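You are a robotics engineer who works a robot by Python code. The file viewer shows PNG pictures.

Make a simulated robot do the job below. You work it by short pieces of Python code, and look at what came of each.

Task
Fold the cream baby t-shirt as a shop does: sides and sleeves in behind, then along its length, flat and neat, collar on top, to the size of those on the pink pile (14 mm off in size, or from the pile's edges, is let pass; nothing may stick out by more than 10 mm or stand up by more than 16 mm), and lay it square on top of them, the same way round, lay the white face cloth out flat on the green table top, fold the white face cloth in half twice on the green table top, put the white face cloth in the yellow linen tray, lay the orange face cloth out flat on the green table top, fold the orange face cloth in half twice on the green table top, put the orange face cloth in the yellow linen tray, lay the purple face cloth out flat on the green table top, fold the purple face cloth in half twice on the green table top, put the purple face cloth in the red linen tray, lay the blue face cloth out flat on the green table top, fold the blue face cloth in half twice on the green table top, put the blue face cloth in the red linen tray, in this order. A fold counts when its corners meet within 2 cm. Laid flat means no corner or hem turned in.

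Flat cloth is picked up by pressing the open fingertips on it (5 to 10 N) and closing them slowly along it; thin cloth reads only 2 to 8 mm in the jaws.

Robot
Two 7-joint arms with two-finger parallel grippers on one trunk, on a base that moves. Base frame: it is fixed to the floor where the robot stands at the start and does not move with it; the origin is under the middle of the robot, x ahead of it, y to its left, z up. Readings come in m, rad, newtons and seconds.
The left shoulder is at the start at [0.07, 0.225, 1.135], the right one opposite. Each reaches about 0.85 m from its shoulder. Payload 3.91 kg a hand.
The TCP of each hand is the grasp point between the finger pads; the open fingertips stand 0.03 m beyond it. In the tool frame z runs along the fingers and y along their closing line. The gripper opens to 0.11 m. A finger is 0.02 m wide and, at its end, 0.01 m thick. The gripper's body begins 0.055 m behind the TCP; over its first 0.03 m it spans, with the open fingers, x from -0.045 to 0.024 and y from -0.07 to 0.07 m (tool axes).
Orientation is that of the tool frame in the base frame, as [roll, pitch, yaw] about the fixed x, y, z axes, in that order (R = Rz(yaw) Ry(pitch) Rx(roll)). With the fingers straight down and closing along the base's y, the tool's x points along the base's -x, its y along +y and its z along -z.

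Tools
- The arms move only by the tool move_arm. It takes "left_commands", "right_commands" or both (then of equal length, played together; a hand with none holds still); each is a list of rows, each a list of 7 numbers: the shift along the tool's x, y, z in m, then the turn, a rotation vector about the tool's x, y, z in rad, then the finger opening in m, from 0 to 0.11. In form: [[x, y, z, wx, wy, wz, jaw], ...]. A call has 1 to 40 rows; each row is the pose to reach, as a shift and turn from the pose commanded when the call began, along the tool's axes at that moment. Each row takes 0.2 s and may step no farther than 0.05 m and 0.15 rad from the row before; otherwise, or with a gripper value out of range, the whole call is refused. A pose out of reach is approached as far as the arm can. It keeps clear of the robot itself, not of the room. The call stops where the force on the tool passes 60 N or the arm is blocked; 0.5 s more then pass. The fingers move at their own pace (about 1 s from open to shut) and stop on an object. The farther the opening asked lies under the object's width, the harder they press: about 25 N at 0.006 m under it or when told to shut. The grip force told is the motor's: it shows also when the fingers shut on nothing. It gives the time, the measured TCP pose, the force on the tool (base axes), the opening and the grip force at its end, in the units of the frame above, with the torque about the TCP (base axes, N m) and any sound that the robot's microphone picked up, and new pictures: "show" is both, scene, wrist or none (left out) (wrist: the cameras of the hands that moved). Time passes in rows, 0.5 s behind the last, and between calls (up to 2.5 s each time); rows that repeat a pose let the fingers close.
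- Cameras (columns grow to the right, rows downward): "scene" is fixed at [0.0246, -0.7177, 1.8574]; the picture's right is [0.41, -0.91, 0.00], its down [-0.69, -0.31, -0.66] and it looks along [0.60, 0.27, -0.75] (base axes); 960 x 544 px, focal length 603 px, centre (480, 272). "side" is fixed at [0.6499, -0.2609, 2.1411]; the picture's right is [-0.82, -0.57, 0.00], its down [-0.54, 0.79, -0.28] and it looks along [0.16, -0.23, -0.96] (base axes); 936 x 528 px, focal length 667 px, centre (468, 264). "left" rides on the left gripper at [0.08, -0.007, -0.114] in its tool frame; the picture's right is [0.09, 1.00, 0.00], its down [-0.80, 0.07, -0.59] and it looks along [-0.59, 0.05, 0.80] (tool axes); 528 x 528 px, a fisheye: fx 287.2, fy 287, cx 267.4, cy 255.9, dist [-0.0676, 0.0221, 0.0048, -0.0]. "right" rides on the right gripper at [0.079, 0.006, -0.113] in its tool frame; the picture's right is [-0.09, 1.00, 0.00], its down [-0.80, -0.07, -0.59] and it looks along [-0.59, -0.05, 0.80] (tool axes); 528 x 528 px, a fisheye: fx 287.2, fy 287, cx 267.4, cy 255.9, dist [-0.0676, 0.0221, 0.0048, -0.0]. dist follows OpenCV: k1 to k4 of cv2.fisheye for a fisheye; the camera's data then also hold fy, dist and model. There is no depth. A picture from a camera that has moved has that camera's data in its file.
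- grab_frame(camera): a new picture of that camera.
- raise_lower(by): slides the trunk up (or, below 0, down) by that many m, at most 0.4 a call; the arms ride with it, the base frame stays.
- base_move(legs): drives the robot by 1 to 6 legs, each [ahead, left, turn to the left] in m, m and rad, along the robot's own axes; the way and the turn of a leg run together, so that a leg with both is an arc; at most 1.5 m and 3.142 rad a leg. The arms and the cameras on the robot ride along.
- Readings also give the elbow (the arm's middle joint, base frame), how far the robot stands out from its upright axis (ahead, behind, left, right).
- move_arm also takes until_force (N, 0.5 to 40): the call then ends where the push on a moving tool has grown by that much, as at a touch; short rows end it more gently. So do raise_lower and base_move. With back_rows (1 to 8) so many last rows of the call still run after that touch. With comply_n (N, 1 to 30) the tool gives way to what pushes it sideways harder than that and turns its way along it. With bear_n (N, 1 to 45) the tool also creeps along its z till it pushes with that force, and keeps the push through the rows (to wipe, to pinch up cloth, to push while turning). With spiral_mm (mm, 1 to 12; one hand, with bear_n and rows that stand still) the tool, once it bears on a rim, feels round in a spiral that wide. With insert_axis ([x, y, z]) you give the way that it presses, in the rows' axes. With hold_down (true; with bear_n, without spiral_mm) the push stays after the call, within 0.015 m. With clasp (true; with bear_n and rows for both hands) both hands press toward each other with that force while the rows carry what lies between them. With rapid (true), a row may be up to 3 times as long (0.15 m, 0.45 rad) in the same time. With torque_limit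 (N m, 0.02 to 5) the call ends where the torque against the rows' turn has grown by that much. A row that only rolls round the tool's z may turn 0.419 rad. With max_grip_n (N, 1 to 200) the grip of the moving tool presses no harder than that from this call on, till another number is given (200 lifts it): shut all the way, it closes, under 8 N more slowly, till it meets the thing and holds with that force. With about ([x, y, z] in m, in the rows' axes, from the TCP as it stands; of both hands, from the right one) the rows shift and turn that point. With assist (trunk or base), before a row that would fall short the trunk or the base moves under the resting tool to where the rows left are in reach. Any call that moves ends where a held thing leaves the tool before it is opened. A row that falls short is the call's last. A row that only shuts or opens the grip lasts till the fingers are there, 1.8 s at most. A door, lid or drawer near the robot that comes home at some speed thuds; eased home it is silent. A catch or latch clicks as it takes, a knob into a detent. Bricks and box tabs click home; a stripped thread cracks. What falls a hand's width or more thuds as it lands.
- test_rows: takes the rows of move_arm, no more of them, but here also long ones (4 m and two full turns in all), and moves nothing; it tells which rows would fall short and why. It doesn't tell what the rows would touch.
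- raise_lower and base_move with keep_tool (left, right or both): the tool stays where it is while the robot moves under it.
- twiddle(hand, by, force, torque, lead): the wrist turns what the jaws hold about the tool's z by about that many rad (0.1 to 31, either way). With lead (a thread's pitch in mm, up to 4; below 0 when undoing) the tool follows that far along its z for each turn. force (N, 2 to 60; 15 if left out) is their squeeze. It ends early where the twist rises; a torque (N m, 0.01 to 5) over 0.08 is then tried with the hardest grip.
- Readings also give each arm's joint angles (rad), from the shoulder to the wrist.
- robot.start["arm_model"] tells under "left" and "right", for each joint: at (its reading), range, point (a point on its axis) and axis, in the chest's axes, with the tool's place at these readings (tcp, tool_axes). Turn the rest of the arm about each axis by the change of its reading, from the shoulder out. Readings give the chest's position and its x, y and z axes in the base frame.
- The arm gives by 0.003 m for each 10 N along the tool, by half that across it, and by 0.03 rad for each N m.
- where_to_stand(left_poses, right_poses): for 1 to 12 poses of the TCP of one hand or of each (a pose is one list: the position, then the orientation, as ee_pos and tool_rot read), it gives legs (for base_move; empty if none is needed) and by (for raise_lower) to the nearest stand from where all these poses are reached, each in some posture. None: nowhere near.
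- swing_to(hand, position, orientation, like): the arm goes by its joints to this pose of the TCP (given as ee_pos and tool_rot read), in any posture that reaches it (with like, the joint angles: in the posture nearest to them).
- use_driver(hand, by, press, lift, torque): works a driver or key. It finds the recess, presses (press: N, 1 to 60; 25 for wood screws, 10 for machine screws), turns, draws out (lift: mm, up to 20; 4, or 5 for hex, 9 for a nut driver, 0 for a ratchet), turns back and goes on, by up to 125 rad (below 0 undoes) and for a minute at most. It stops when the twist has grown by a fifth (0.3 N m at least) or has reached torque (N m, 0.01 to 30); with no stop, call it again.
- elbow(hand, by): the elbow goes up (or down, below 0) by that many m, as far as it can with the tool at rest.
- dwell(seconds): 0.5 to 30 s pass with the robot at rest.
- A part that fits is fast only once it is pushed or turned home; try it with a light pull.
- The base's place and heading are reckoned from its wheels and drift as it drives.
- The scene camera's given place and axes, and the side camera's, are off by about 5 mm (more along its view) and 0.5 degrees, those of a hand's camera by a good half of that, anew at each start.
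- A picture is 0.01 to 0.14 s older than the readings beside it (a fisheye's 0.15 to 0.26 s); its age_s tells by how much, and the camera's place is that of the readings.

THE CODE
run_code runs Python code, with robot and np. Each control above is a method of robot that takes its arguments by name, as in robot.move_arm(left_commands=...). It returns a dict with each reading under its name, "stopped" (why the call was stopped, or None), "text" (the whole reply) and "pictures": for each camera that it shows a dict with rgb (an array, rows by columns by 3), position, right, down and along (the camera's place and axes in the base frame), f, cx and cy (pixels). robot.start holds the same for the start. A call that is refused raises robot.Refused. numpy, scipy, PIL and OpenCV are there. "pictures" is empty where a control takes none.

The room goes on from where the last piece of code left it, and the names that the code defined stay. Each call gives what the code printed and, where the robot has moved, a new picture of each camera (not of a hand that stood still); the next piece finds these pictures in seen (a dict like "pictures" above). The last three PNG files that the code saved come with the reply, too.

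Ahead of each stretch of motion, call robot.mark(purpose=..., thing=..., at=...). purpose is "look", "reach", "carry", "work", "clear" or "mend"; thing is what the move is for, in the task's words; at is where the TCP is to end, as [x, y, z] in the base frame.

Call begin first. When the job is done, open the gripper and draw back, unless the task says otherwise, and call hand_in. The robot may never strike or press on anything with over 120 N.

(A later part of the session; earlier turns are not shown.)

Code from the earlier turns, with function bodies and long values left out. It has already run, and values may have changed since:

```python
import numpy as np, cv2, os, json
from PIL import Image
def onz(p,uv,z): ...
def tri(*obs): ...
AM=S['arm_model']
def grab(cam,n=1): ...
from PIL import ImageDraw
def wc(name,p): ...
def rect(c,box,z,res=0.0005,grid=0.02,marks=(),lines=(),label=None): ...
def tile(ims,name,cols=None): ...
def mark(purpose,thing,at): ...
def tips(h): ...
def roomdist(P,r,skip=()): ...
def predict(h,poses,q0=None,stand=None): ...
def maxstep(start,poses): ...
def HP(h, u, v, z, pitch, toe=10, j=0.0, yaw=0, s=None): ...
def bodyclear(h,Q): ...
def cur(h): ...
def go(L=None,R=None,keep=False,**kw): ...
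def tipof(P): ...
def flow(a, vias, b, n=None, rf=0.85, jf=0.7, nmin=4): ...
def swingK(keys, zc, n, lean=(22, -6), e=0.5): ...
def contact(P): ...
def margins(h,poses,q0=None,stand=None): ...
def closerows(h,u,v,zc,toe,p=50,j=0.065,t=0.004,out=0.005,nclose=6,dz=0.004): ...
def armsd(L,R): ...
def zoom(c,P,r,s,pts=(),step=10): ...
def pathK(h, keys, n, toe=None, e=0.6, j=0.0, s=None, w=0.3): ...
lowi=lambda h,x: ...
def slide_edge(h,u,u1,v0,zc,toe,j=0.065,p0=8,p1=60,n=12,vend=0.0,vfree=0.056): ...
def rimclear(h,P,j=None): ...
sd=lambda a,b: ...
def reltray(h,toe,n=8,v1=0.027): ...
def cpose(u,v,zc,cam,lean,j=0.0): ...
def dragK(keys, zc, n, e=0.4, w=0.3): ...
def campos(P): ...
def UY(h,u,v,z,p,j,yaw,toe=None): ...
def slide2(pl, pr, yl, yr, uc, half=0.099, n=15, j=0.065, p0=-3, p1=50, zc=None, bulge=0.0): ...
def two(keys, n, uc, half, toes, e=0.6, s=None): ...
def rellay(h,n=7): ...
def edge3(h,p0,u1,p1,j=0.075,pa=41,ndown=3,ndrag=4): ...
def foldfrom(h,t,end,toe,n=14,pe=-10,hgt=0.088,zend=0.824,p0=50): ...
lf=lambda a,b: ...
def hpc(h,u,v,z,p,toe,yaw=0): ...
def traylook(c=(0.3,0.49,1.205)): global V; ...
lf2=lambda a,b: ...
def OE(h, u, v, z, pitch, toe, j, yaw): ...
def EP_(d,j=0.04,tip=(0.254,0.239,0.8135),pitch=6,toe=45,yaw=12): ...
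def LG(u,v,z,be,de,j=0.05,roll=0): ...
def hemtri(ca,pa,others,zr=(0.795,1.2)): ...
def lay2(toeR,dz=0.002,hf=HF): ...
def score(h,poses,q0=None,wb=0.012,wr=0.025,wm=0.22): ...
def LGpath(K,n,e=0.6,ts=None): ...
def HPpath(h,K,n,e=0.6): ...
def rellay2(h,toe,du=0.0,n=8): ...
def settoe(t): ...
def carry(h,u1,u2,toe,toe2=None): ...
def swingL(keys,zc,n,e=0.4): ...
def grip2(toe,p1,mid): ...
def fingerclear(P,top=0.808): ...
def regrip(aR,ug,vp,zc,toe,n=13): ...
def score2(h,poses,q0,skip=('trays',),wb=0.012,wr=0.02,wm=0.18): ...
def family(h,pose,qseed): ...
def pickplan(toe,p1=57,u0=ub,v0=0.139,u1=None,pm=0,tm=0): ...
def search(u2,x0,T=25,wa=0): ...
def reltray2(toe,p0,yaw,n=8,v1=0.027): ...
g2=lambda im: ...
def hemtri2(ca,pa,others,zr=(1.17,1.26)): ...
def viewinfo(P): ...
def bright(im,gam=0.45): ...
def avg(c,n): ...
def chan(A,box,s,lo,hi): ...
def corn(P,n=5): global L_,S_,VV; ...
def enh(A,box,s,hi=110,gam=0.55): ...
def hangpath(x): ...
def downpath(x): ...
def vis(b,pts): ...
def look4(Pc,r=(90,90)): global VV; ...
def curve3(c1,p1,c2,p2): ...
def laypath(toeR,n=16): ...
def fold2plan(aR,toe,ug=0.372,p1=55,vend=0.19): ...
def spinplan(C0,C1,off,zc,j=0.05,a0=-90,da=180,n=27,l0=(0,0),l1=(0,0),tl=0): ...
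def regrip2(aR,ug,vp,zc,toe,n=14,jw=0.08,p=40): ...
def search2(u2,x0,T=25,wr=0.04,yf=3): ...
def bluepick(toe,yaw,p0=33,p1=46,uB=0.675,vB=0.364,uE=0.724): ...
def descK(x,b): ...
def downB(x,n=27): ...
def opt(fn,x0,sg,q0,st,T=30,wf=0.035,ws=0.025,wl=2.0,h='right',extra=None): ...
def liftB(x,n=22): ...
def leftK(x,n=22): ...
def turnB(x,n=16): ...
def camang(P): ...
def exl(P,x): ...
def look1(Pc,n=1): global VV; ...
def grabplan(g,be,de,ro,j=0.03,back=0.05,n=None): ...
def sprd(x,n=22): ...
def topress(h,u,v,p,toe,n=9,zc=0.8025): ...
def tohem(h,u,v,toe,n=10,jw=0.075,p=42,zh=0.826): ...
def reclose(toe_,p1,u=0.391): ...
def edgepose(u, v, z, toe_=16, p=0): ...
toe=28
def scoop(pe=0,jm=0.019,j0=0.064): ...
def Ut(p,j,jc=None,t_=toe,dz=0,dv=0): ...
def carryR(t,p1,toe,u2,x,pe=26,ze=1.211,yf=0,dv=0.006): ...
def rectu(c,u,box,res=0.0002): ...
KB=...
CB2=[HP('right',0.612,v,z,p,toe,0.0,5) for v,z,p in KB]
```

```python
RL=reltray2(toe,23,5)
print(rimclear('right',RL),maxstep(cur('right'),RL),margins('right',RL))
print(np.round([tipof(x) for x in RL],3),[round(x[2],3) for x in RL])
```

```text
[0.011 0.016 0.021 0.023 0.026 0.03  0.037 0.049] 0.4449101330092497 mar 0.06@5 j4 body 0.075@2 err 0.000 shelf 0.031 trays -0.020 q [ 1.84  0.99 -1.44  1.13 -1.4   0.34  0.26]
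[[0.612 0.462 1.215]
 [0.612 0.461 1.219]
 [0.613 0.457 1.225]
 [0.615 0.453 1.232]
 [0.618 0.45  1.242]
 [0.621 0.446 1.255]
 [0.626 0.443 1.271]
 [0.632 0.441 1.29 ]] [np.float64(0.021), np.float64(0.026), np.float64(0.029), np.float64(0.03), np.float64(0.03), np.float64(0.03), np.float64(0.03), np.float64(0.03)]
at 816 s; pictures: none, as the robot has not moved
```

```python
mark('clear','blue face cloth',RL[-1][0])
r=go(None,RL)
print(r['stopped']);print(tips('right'))
V={c:wc(c,grab(c,3)) for c in('right','side','scene')}
Pc=(0.63,0.46,1.20)
tile([bright(zoom(V['right'],Pc,110,4,step=20),0.5),bright(zoom(V['side'],Pc,73,6,step=20),0.6),bright(zoom(V['scene'],Pc,73,6,step=20),0.6),bright(rect(V['right'],(0.52,0.37,0.72,0.58),1.197,0.00023),0.5)],'a.png',2)
```

```text
> right joints allow a turn about the tool's z of: [2.618, -3.665]
  > stops so far: 1
L tcp [0.153  0.0677 1.0134] cam 180 lean [  0.7 -42. ] jaw 0.0397 gf 0.0 F [-3.5 -1.4 -4.6] q [-0.66 -0.09  0.15  2.39 -0.47 -0.97 -1.46] elb [ 0.25 -0.4   1.12]
R tcp [0.645  0.4302 1.3149] cam 18 lean [ 30.3 -20. ] jaw 0.0304 gf 0.0 F [-0.5 -0.6 -0.4] q [ 1.97  1.   -1.65  1.19 -1.3   0.44  0.34] elb [0.84 0.06 1.44]
None
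[[0.6282 0.4618 1.3014]
 [0.6288 0.4542 1.2977]
 [0.631  0.4269 1.2845]
 [0.6316 0.4192 1.2809]]
at 818 s; pictures: scene, right, side, a.png
```

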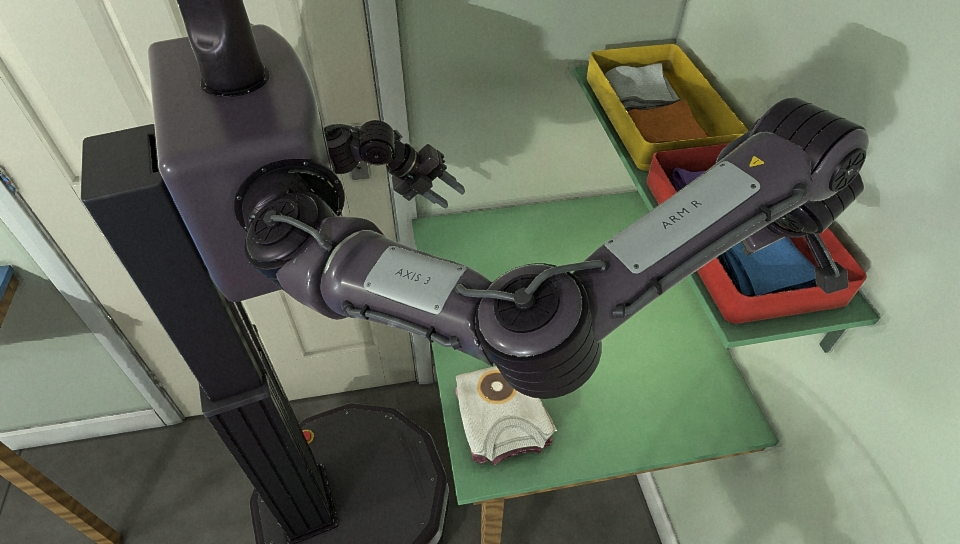

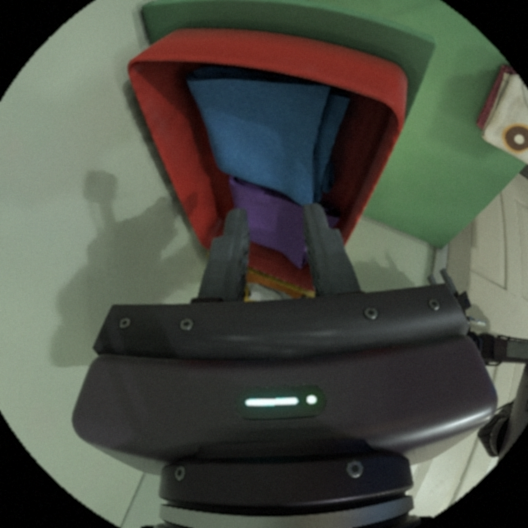

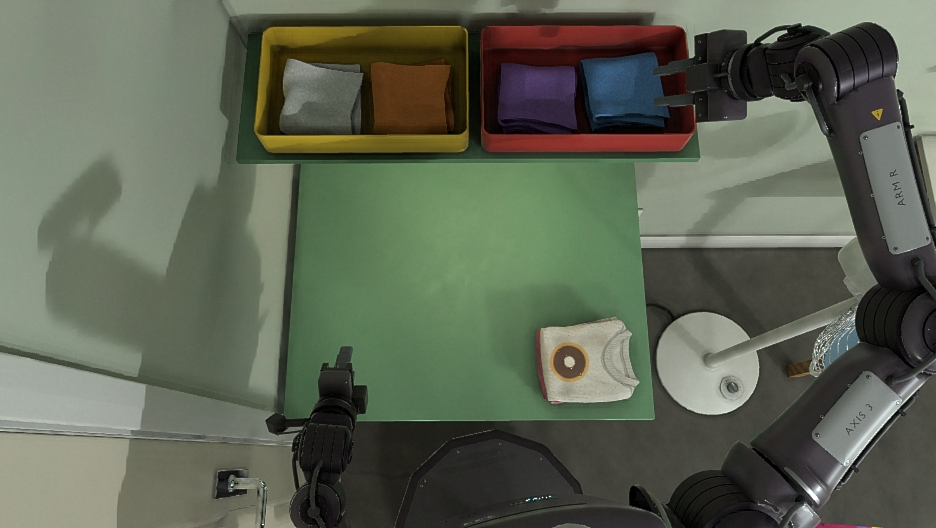

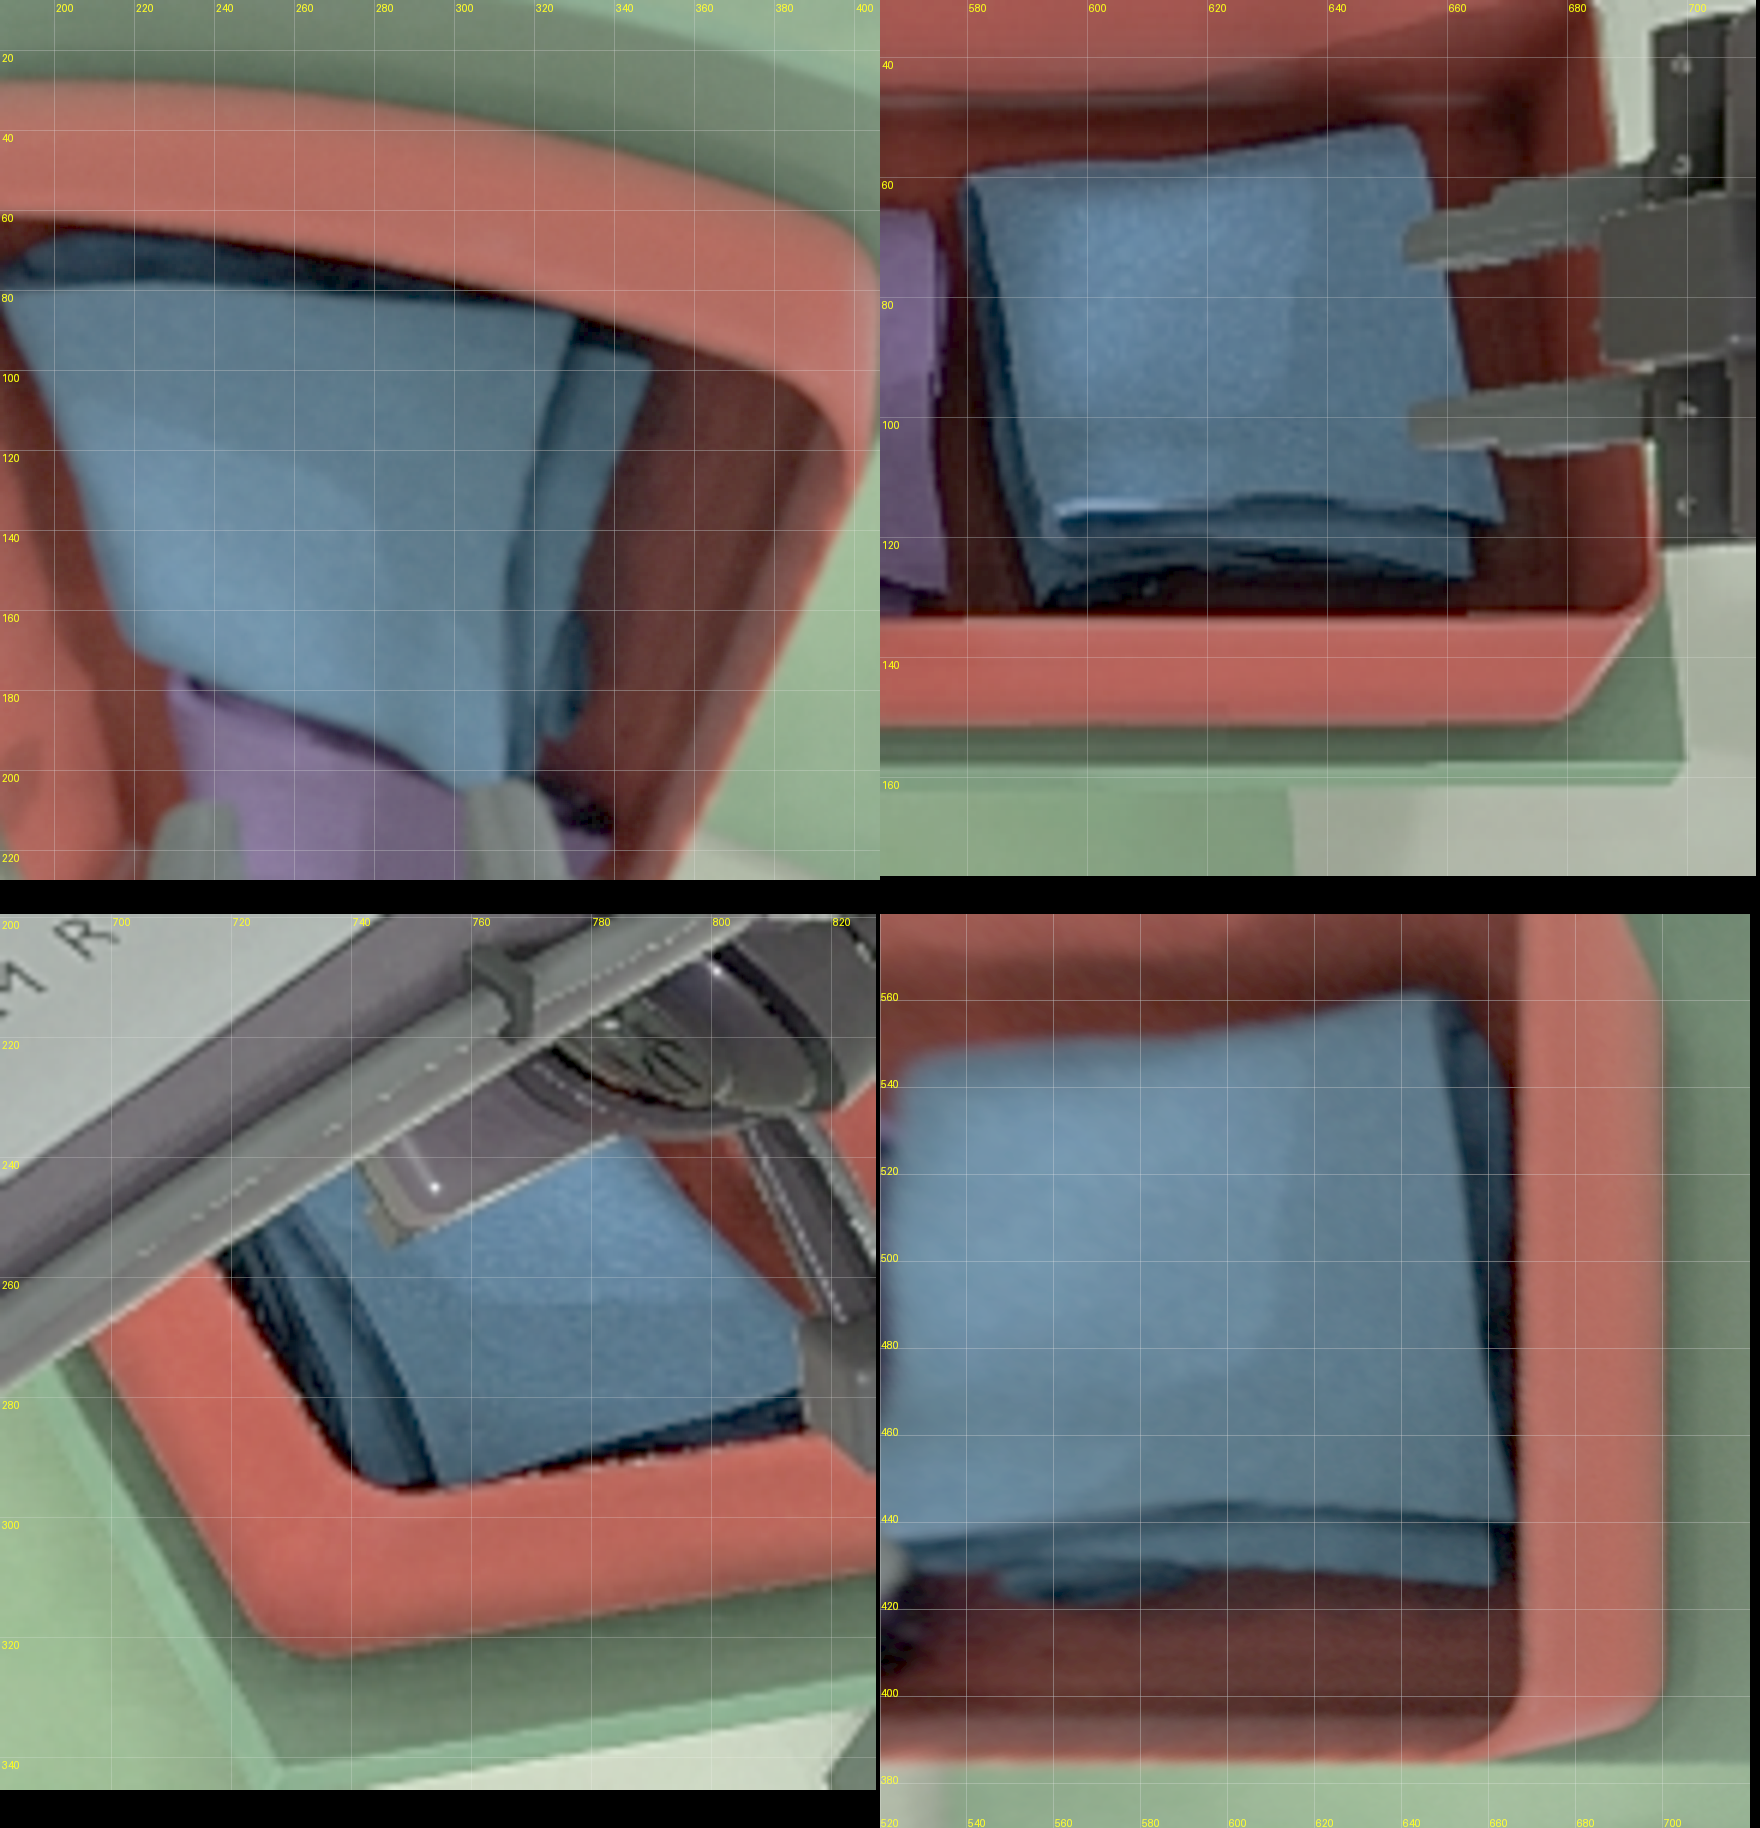

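```python
V={c:wc(c,grab(c,6)) for c in('right','side','scene')}
RT=V['right'];ST=V['side'];CT=V['scene']
P4,e4=tri((RT,(330.5,86.5)),(ST,(669.3,117.2)));P3,e3=tri((RT,(349,97.5)),(ST,(664,126)))
print(P4,e4,P3,e3,np.linalg.norm((P4-P3)[:2]),np.linalg.norm(P4-P3))
Pc=(0.665,0.43,1.195)
tile([bright(zoom(RT,Pc,32,14,step=10),0.35),bright(zoom(ST,Pc,22,20,step=5),0.35),bright(zoom(CT,(0.65,0.43,1.195),28,16,step=10),0.35),bright(zoom(ST,(0.575,0.425,1.195),22,20,step=5),0.35)],'a.png',2)
```

```text
[0.6724 0.4369 1.2059] [np.float64(0.0016005256268808719), np.float64(0.0016005256268807715)] [0.6646 0.4245 1.2004] [np.float64(0.0013877400708511276), np.float64(0.0013877400708510073)] 0.014677241080308203 0.015670131194444208
at 818 s; pictures: a.png
```

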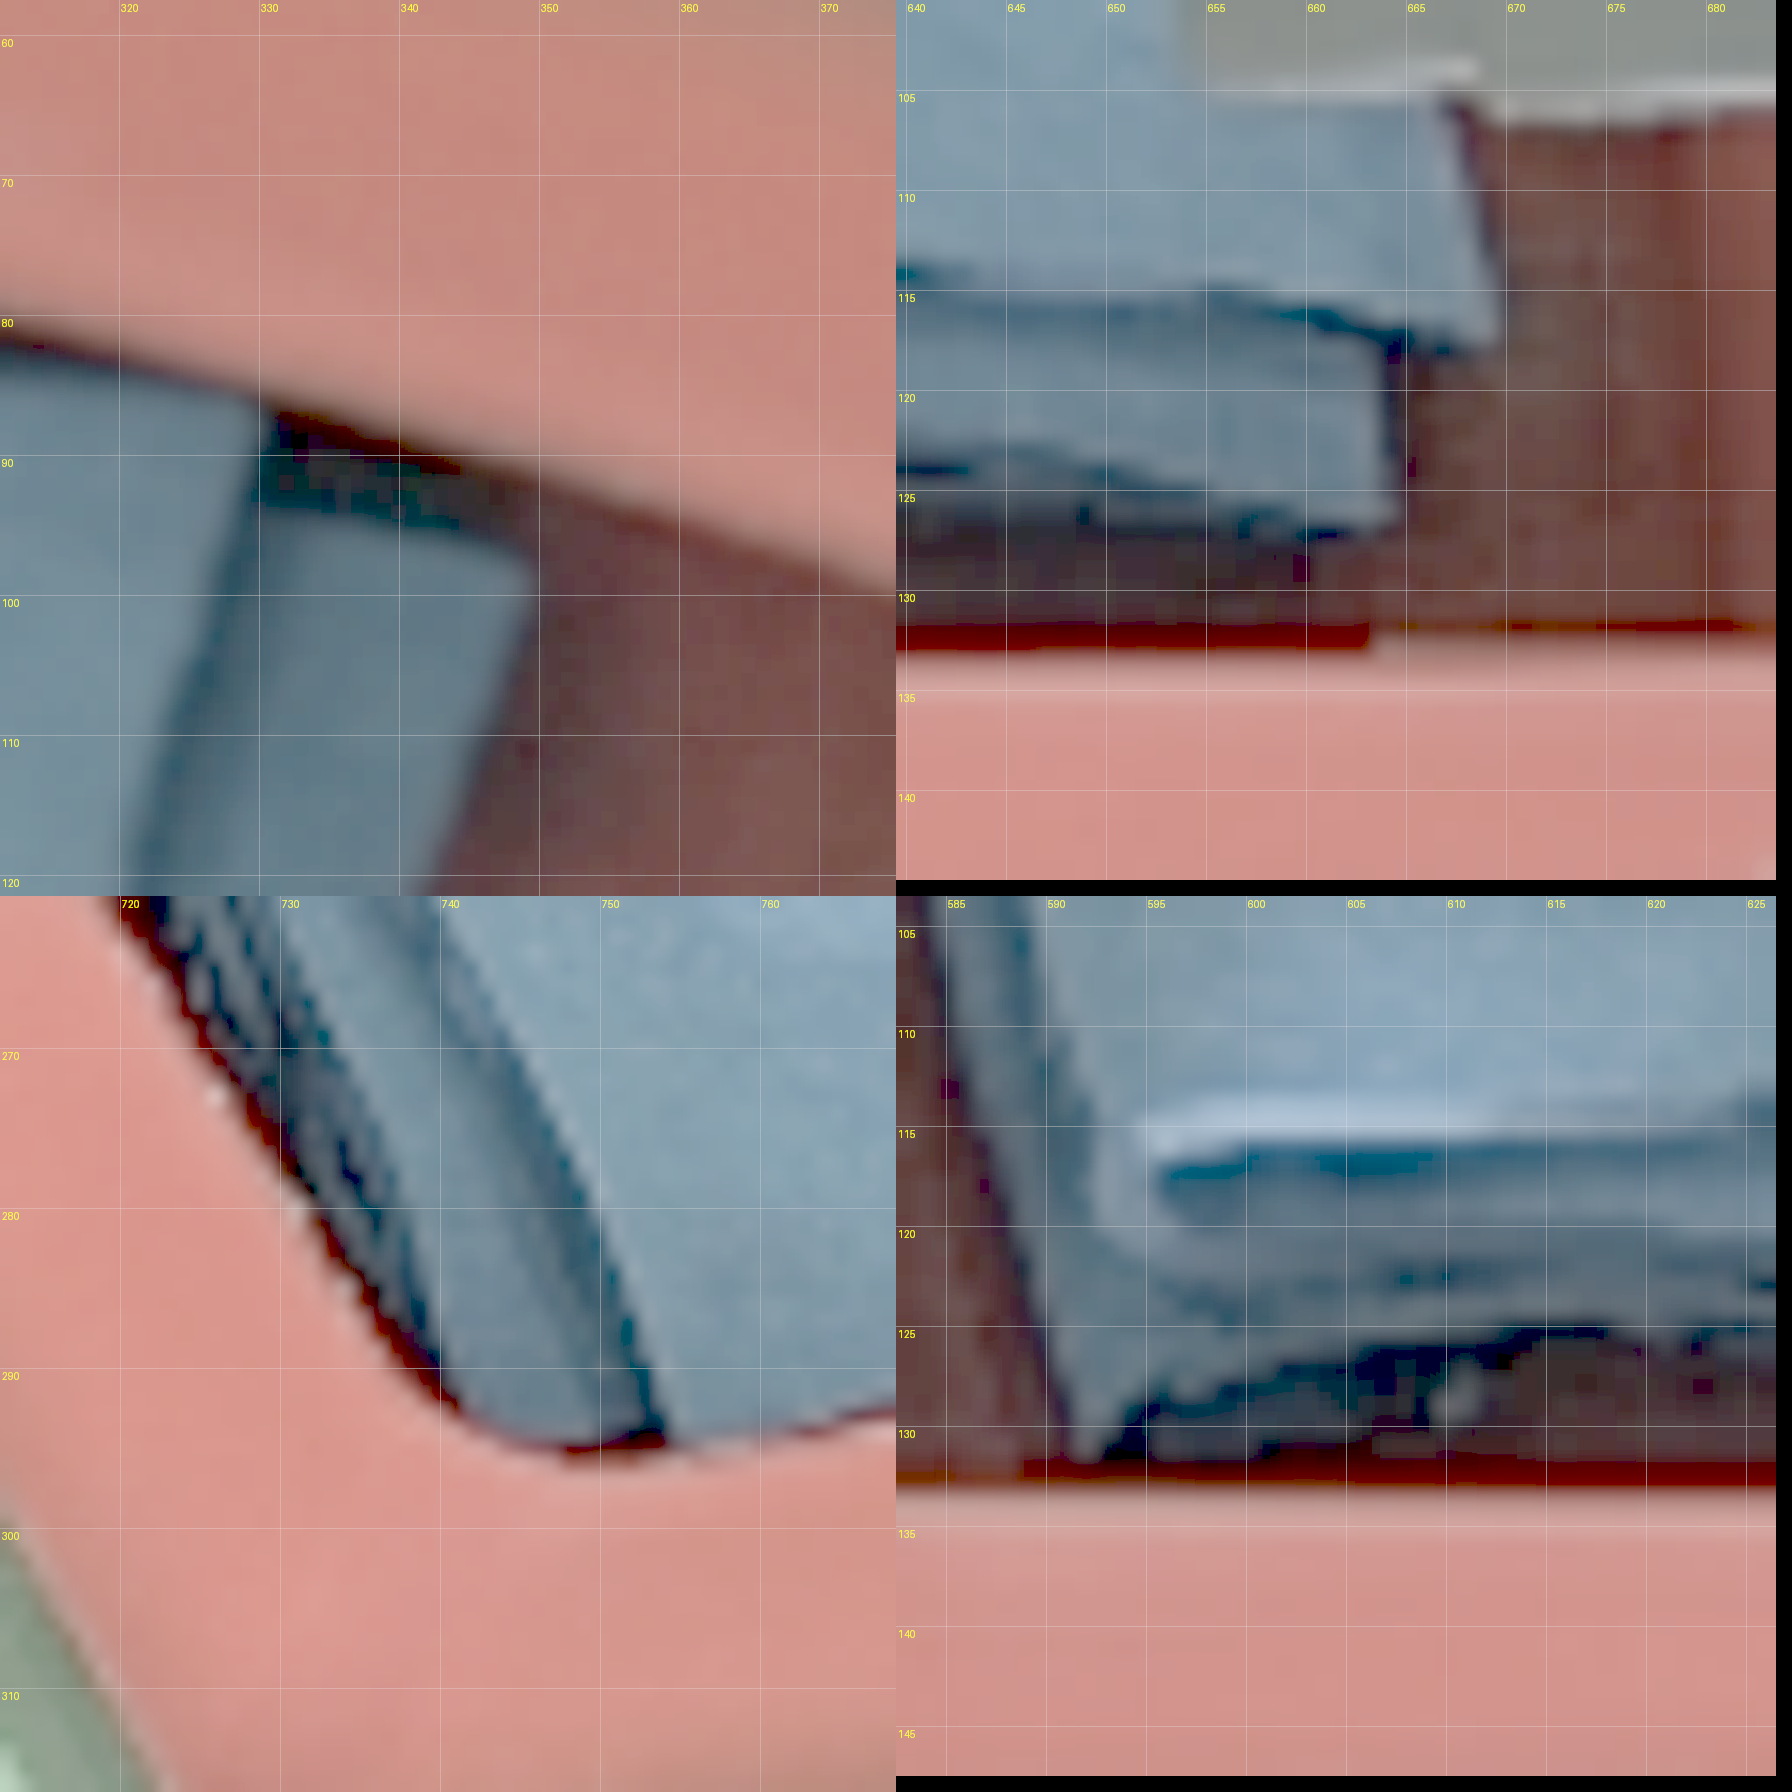

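```python
def avg(cam,n):
    fs=[]
    for i in range(n):
        g=robot.grab_frame(camera=cam);g=g['pictures'][cam] if 'pictures' in g else g
        fs.append(g['rgb'].astype(np.float32))
    return np.mean(fs,0)
FS=avg('side',40);FC=avg('scene',40);FR=avg('right',25)
def lg(F,box,s,lo=4,hi=90):
    x0,y0,x1,y1=box;a=F[y0:y1,x0:x1];a=np.clip((np.log(np.maximum(a,1))-np.log(lo))/(np.log(hi)-np.log(lo)),0,1)
    im=Image.fromarray((a*255).astype(np.uint8)).resize(((x1-x0)*s,(y1-y0)*s),Image.BICUBIC);d=ImageDraw.Draw(im,'RGBA')
    for x in range(-(-x0//5)*5,x1,5):d.line([(x-x0+.5)*s,0,(x-x0+.5)*s,im.height],fill=(255,255,255,30));d.text(((x-x0+.5)*s+2,2),str(x),fill='yellow')
    for y in range(-(-y0//5)*5,y1,5):d.line([0,(y-y0+.5)*s,im.width,(y-y0+.5)*s],fill=(255,255,255,30));d.text((2,(y-y0+.5)*s+2),str(y),fill='yellow')
    return im
lg(FS,(585,108,680,138),19).save('a.png')
tile([lg(FC,(712,245,762,300),18),lg(FR,(305,70,360,125),18)],'b.png',2)
```

```text
at 818 s; pictures: a.png, b.png
```

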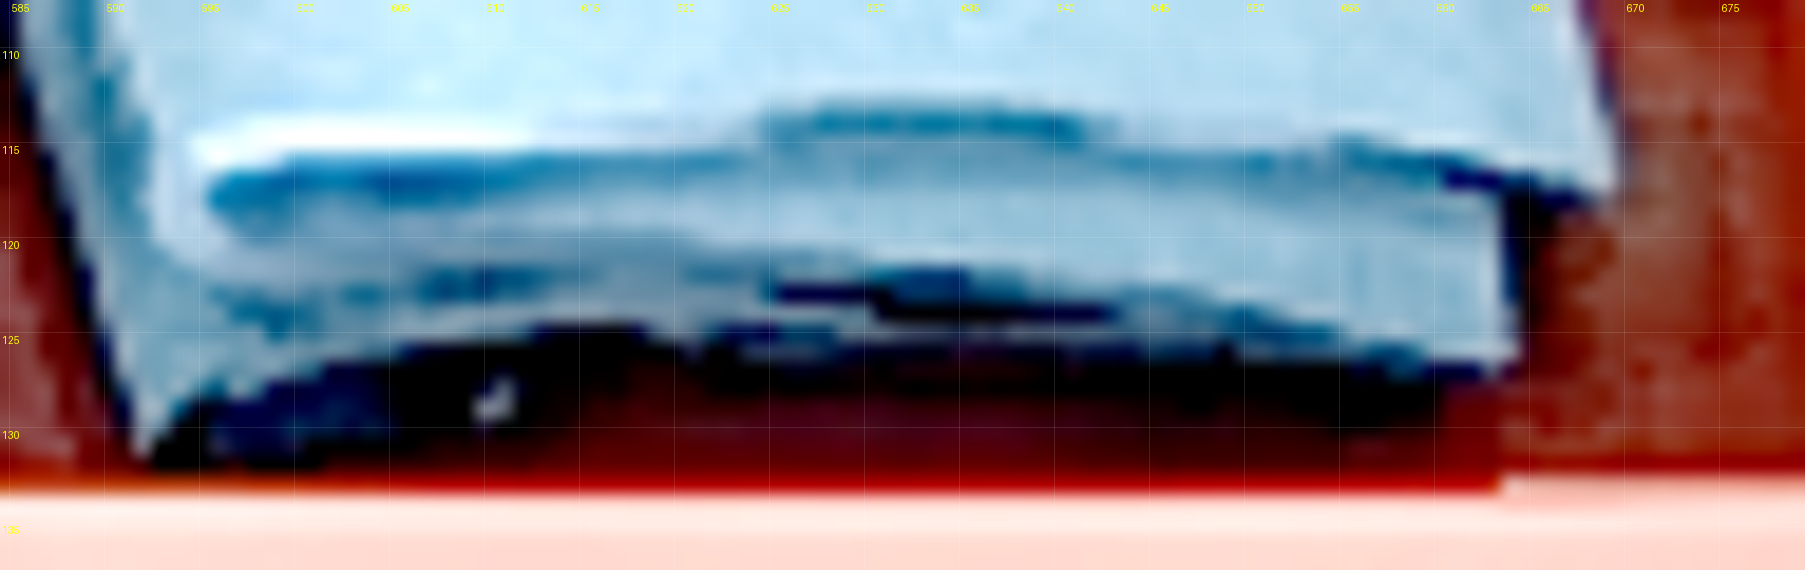

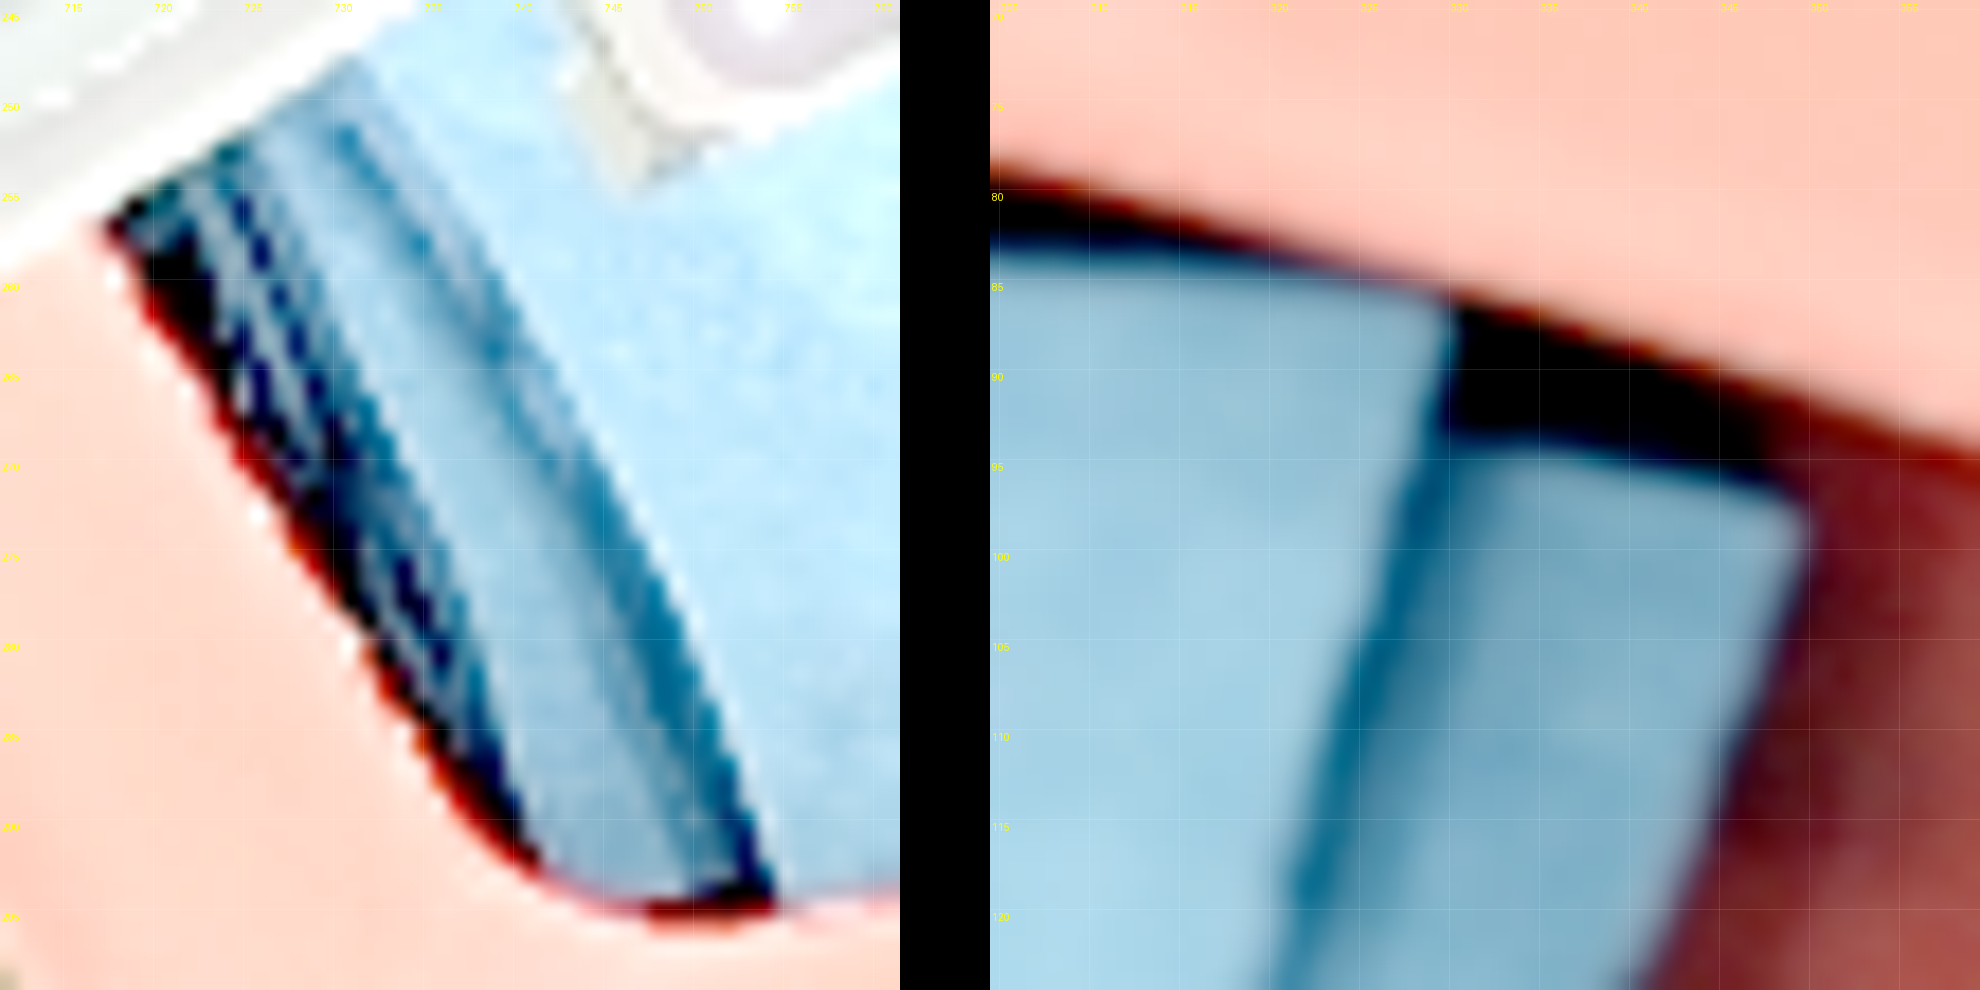

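```python
print('cams',np.round(ST['position'],3),np.round(CT['position'],3),np.round(RT['position'],3))
print('L3');curve3(ST,[(630,121),(645,122.5),(655,124.3)],CT,[(726,255),(730,264),(733,270),(736,277),(738.5,284),(741,291)])
print('L2');curve3(ST,[(620,124),(635,125),(645,125.3),(652,126)],CT,[(722.5,255),(726,262),(728.5,268),(732,276),(735,282),(737.5,286)])
for z in(1.186,1.189):
    print('L1',z,np.round(onz(ST,(627,126.3),z),4),np.round(onz(CT,(724.7,265.5),z),4),np.round(onz(CT,(728,271),z),4))
for z in(1.186,1.19,1.194):print(z,np.round(onz(ST,(659,126.7),z),4),np.round(onz(RT,(346.5,93),z),4),np.round(onz(RT,(346,96),z),4))
# blue-minus-red map
def bm(F,box,s):
    x0,y0,x1,y1=box;a=F[y0:y1,x0:x1];g=(a[...,2]+a[...,1])/2;g=np.clip(g/14,0,1)
    im=Image.fromarray((g*255).astype(np.uint8)).convert('RGB').resize(((x1-x0)*s,(y1-y0)*s),Image.BICUBIC);d=ImageDraw.Draw(im,'RGBA')
    for x in range(-(-x0//5)*5,x1,5):d.line([(x-x0+.5)*s,0,(x-x0+.5)*s,im.height],fill=(255,0,0,40));d.text(((x-x0+.5)*s+2,2),str(x),fill='red')
    for y in range(-(-y0//5)*5,y1,5):d.line([0,(y-y0+.5)*s,im.width,(y-y0+.5)*s],fill=(255,0,0,40));d.text((2,(y-y0+.5)*s+2),str(y),fill='red')
    return im
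bm(FS,(585,108,680,138),19).save('a.png')
tile([lg(FR,(270,55,360,125),11,0.8,30),bm(FR,(270,55,360,125),11)],'b.png',2)
```

```text
cams [ 0.353 -0.068  2.135] [ 1.119 -0.044  1.853] [0.769 0.412 1.369]
L3
(630, 121) [740. 287.] [0.6231 0.4516 1.1633] 0.0
(645, 122.5) [736. 277.] [0.6344 0.4261 1.205 ] 0.0005
(655, 124.3) [736. 277.] [0.6451 0.4155 1.2193] 0.0004
L2
(620, 124) [722. 255.] [0.5945 0.4221 1.2096] 0.0003
(635, 125) [729. 269.] [0.6188 0.4226 1.2046] 0.0
(645, 125.3) [736. 284.] [0.6376 0.4279 1.1936] 0.0
(652, 126) [737. 286.] [0.6464 0.4232 1.2002] 0.0
L1 1.186 [0.6114 0.4302 1.186 ] [0.5958 0.4331 1.186 ] [0.607 0.433 1.186]
L1 1.189 [0.6105 0.4286 1.189 ] [0.5982 0.431  1.189 ] [0.6093 0.4308 1.189 ]
1.186 [0.6618 0.4294 1.186 ] [0.6581 0.4294 1.186 ] [0.6553 0.4293 1.186 ]
1.19 [0.6605 0.4273 1.19  ] [0.6605 0.429  1.19  ] [0.6577 0.4289 1.19  ]
1.194 [0.6592 0.4252 1.194 ] [0.6629 0.4286 1.194 ] [0.6602 0.4285 1.194 ]
at 818 s; pictures: a.png, b.png
```

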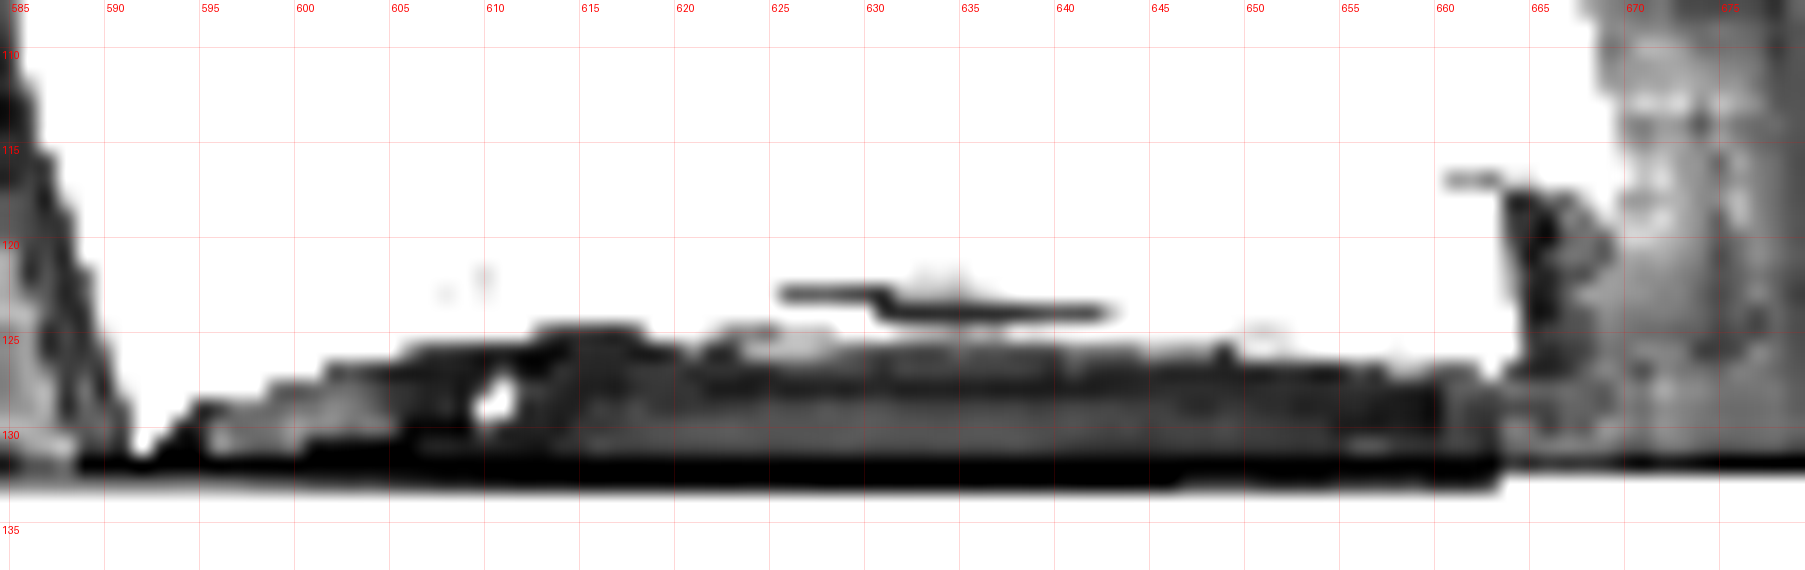

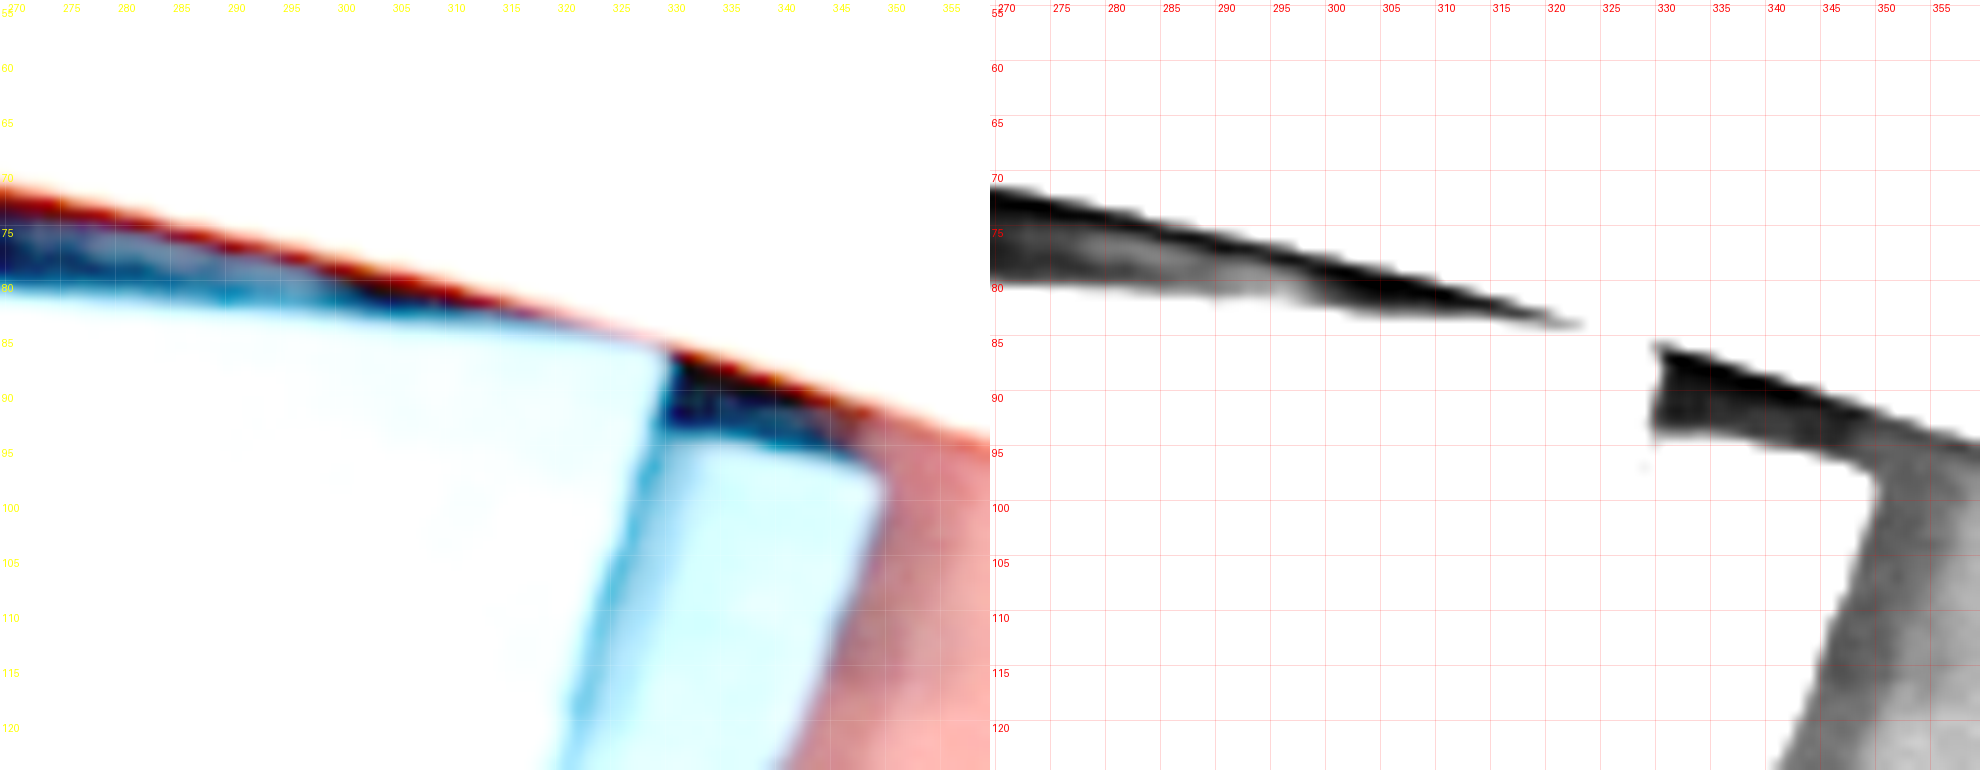

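```python
a=cur('right');C=np.array([0.66,0.433,1.187]);out=[]
for (u,v,z) in[(0.61,0.355,1.305),(0.60,0.34,1.32),(0.58,0.33,1.33),(0.59,0.31,1.35)]:
  for p_ in(30,40):
    for t_ in(12,20):
      for y_ in(0,12):
        b=HP('right',u,v,z,p_,t_,0.06,y_);W=flow(a,[],b)
        Q,P,r_,e=predict('right',W);d=roomdist(P,r_);m=AM['right']
        cp=b[0]+b[1]@np.array([0.079,0.006,-0.113]);ax=b[1]@np.array([-0.59,-0.05,0.8]);dr=(C-cp)/np.linalg.norm(C-cp);x=C+(cp-C)*(1.24-C[2])/(cp[2]-C[2])
        print((u,v,z),p_,t_,y_,len(W),'mar %.2f fan %.3f trays %.3f body %.3f off %.0f rim'%(np.minimum(Q-m['lo'],m['hi']-Q).min(),d['fan'].min(),d['trays'].min(),bodyclear('right',Q).min(),np.degrees(np.arccos(ax@dr))),np.round(x[:2],3),round(np.linalg.norm(C-cp),3))
```

```text
(0.61, 0.355, 1.305) 30 12 0 4 mar 0.07 fan 0.045 trays 0.040 body 0.082 off 37 rim [0.674 0.398] 0.271
(0.61, 0.355, 1.305) 30 12 12 4 mar 0.09 fan 0.040 trays 0.040 body 0.082 off 40 rim [0.676 0.404] 0.262
(0.61, 0.355, 1.305) 30 20 0 4 mar 0.12 fan 0.030 trays 0.040 body 0.083 off 40 rim [0.679 0.398] 0.259
(0.61, 0.355, 1.305) 30 20 12 4 mar 0.13 fan 0.031 trays 0.040 body 0.082 off 43 rim [0.681 0.405] 0.249
(0.61, 0.355, 1.305) 40 12 0 5 mar 0.13 fan 0.025 trays 0.039 body 0.083 off 37 rim [0.674 0.392] 0.27
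(0.61, 0.355, 1.305) 40 12 12 4 mar 0.19 fan 0.017 trays 0.039 body 0.084 off 40 rim [0.678 0.398] 0.26
(0.61, 0.355, 1.305) 40 20 0 4 mar 0.20 fan 0.012 trays 0.039 body 0.084 off 41 rim [0.68  0.392] 0.259
(0.61, 0.355, 1.305) 40 20 12 4 mar 0.20 fan 0.011 trays 0.039 body 0.084 off 44 rim [0.683 0.399] 0.248
(0.6, 0.34, 1.32) 30 12 0 4 mar 0.05 fan 0.046 trays 0.043 body 0.082 off 39 rim [0.671 0.397] 0.29
(0.6, 0.34, 1.32) 30 12 12 4 mar 0.07 fan 0.040 trays 0.043 body 0.082 off 43 rim [0.673 0.403] 0.279
(0.6, 0.34, 1.32) 30 20 0 4 mar 0.09 fan 0.031 trays 0.042 body 0.083 off 43 rim [0.675 0.397] 0.277
(0.6, 0.34, 1.32) 30 20 12 4 mar 0.10 fan 0.031 trays 0.042 body 0.082 off 47 rim [0.677 0.403] 0.266
(0.6, 0.34, 1.32) 40 12 0 5 mar 0.09 fan 0.027 trays 0.041 body 0.083 off 40 rim [0.671 0.391] 0.289
(0.6, 0.34, 1.32) 40 12 12 4 mar 0.16 fan 0.018 trays 0.042 body 0.084 off 43 rim [0.675 0.397] 0.278
(0.6, 0.34, 1.32) 40 20 0 4 mar 0.19 fan 0.013 trays 0.042 body 0.084 off 44 rim [0.676 0.391] 0.276
(0.6, 0.34, 1.32) 40 20 12 4 mar 0.20 fan 0.011 trays 0.042 body 0.084 off 47 rim [0.679 0.398] 0.264
(0.58, 0.33, 1.33) 30 12 0 4 mar 0.05 fan 0.054 trays 0.044 body 0.082 off 43 rim [0.666 0.397] 0.301
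(0.58, 0.33, 1.33) 30 12 12 4 mar 0.06 fan 0.047 trays 0.044 body 0.082 off 47 rim [0.668 0.402] 0.29
(0.58, 0.33, 1.33) 30 20 0 4 mar 0.08 fan 0.037 trays 0.044 body 0.083 off 48 rim [0.67  0.396] 0.287
(0.58, 0.33, 1.33) 30 20 12 4 mar 0.10 fan 0.035 trays 0.044 body 0.082 off 52 rim [0.672 0.402] 0.274
(0.58, 0.33, 1.33) 40 12 0 5 mar 0.07 fan 0.036 trays 0.042 body 0.083 off 44 rim [0.666 0.391] 0.3
(0.58, 0.33, 1.33) 40 12 12 4 mar 0.13 fan 0.024 trays 0.044 body 0.084 off 48 rim [0.67  0.396] 0.288
(0.58, 0.33, 1.33) 40 20 0 4 mar 0.16 fan 0.019 trays 0.044 body 0.084 off 48 rim [0.67  0.391] 0.286
(0.58, 0.33, 1.33) 40 20 12 4 mar 0.19 fan 0.014 trays 0.044 body 0.084 off 52 rim [0.673 0.397] 0.273
(0.59, 0.31, 1.35) 30 12 0 5 mar 0.03 fan 0.047 trays 0.045 body 0.082 off 42 rim [0.667 0.395] 0.33
(0.59, 0.31, 1.35) 30 12 12 5 mar 0.04 fan 0.039 trays 0.045 body 0.082 off 46 rim [0.67 0.4 ] 0.318
(0.59, 0.31, 1.35) 30 20 0 5 mar 0.05 fan 0.029 trays 0.045 body 0.082 off 47 rim [0.671 0.395] 0.316
(0.59, 0.31, 1.35) 30 20 12 5 mar 0.06 fan 0.028 trays 0.045 body 0.082 off 51 rim [0.673 0.401] 0.303
(0.59, 0.31, 1.35) 40 12 0 5 mar 0.04 fan 0.028 trays 0.045 body 0.083 off 42 rim [0.668 0.39 ] 0.329
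(0.59, 0.31, 1.35) 40 12 12 5 mar 0.08 fan 0.018 trays 0.044 body 0.083 off 47 rim [0.671 0.395] 0.317
(0.59, 0.31, 1.35) 40 20 0 5 mar 0.10 fan 0.014 trays 0.044 body 0.084 off 47 rim [0.672 0.39 ] 0.316
(0.59, 0.31, 1.35) 40 20 12 5 mar 0.15 fan 0.011 trays 0.044 body 0.083 off 51 rim [0.674 0.396] 0.302
at 818 s; pictures: none, as the robot has not moved
```

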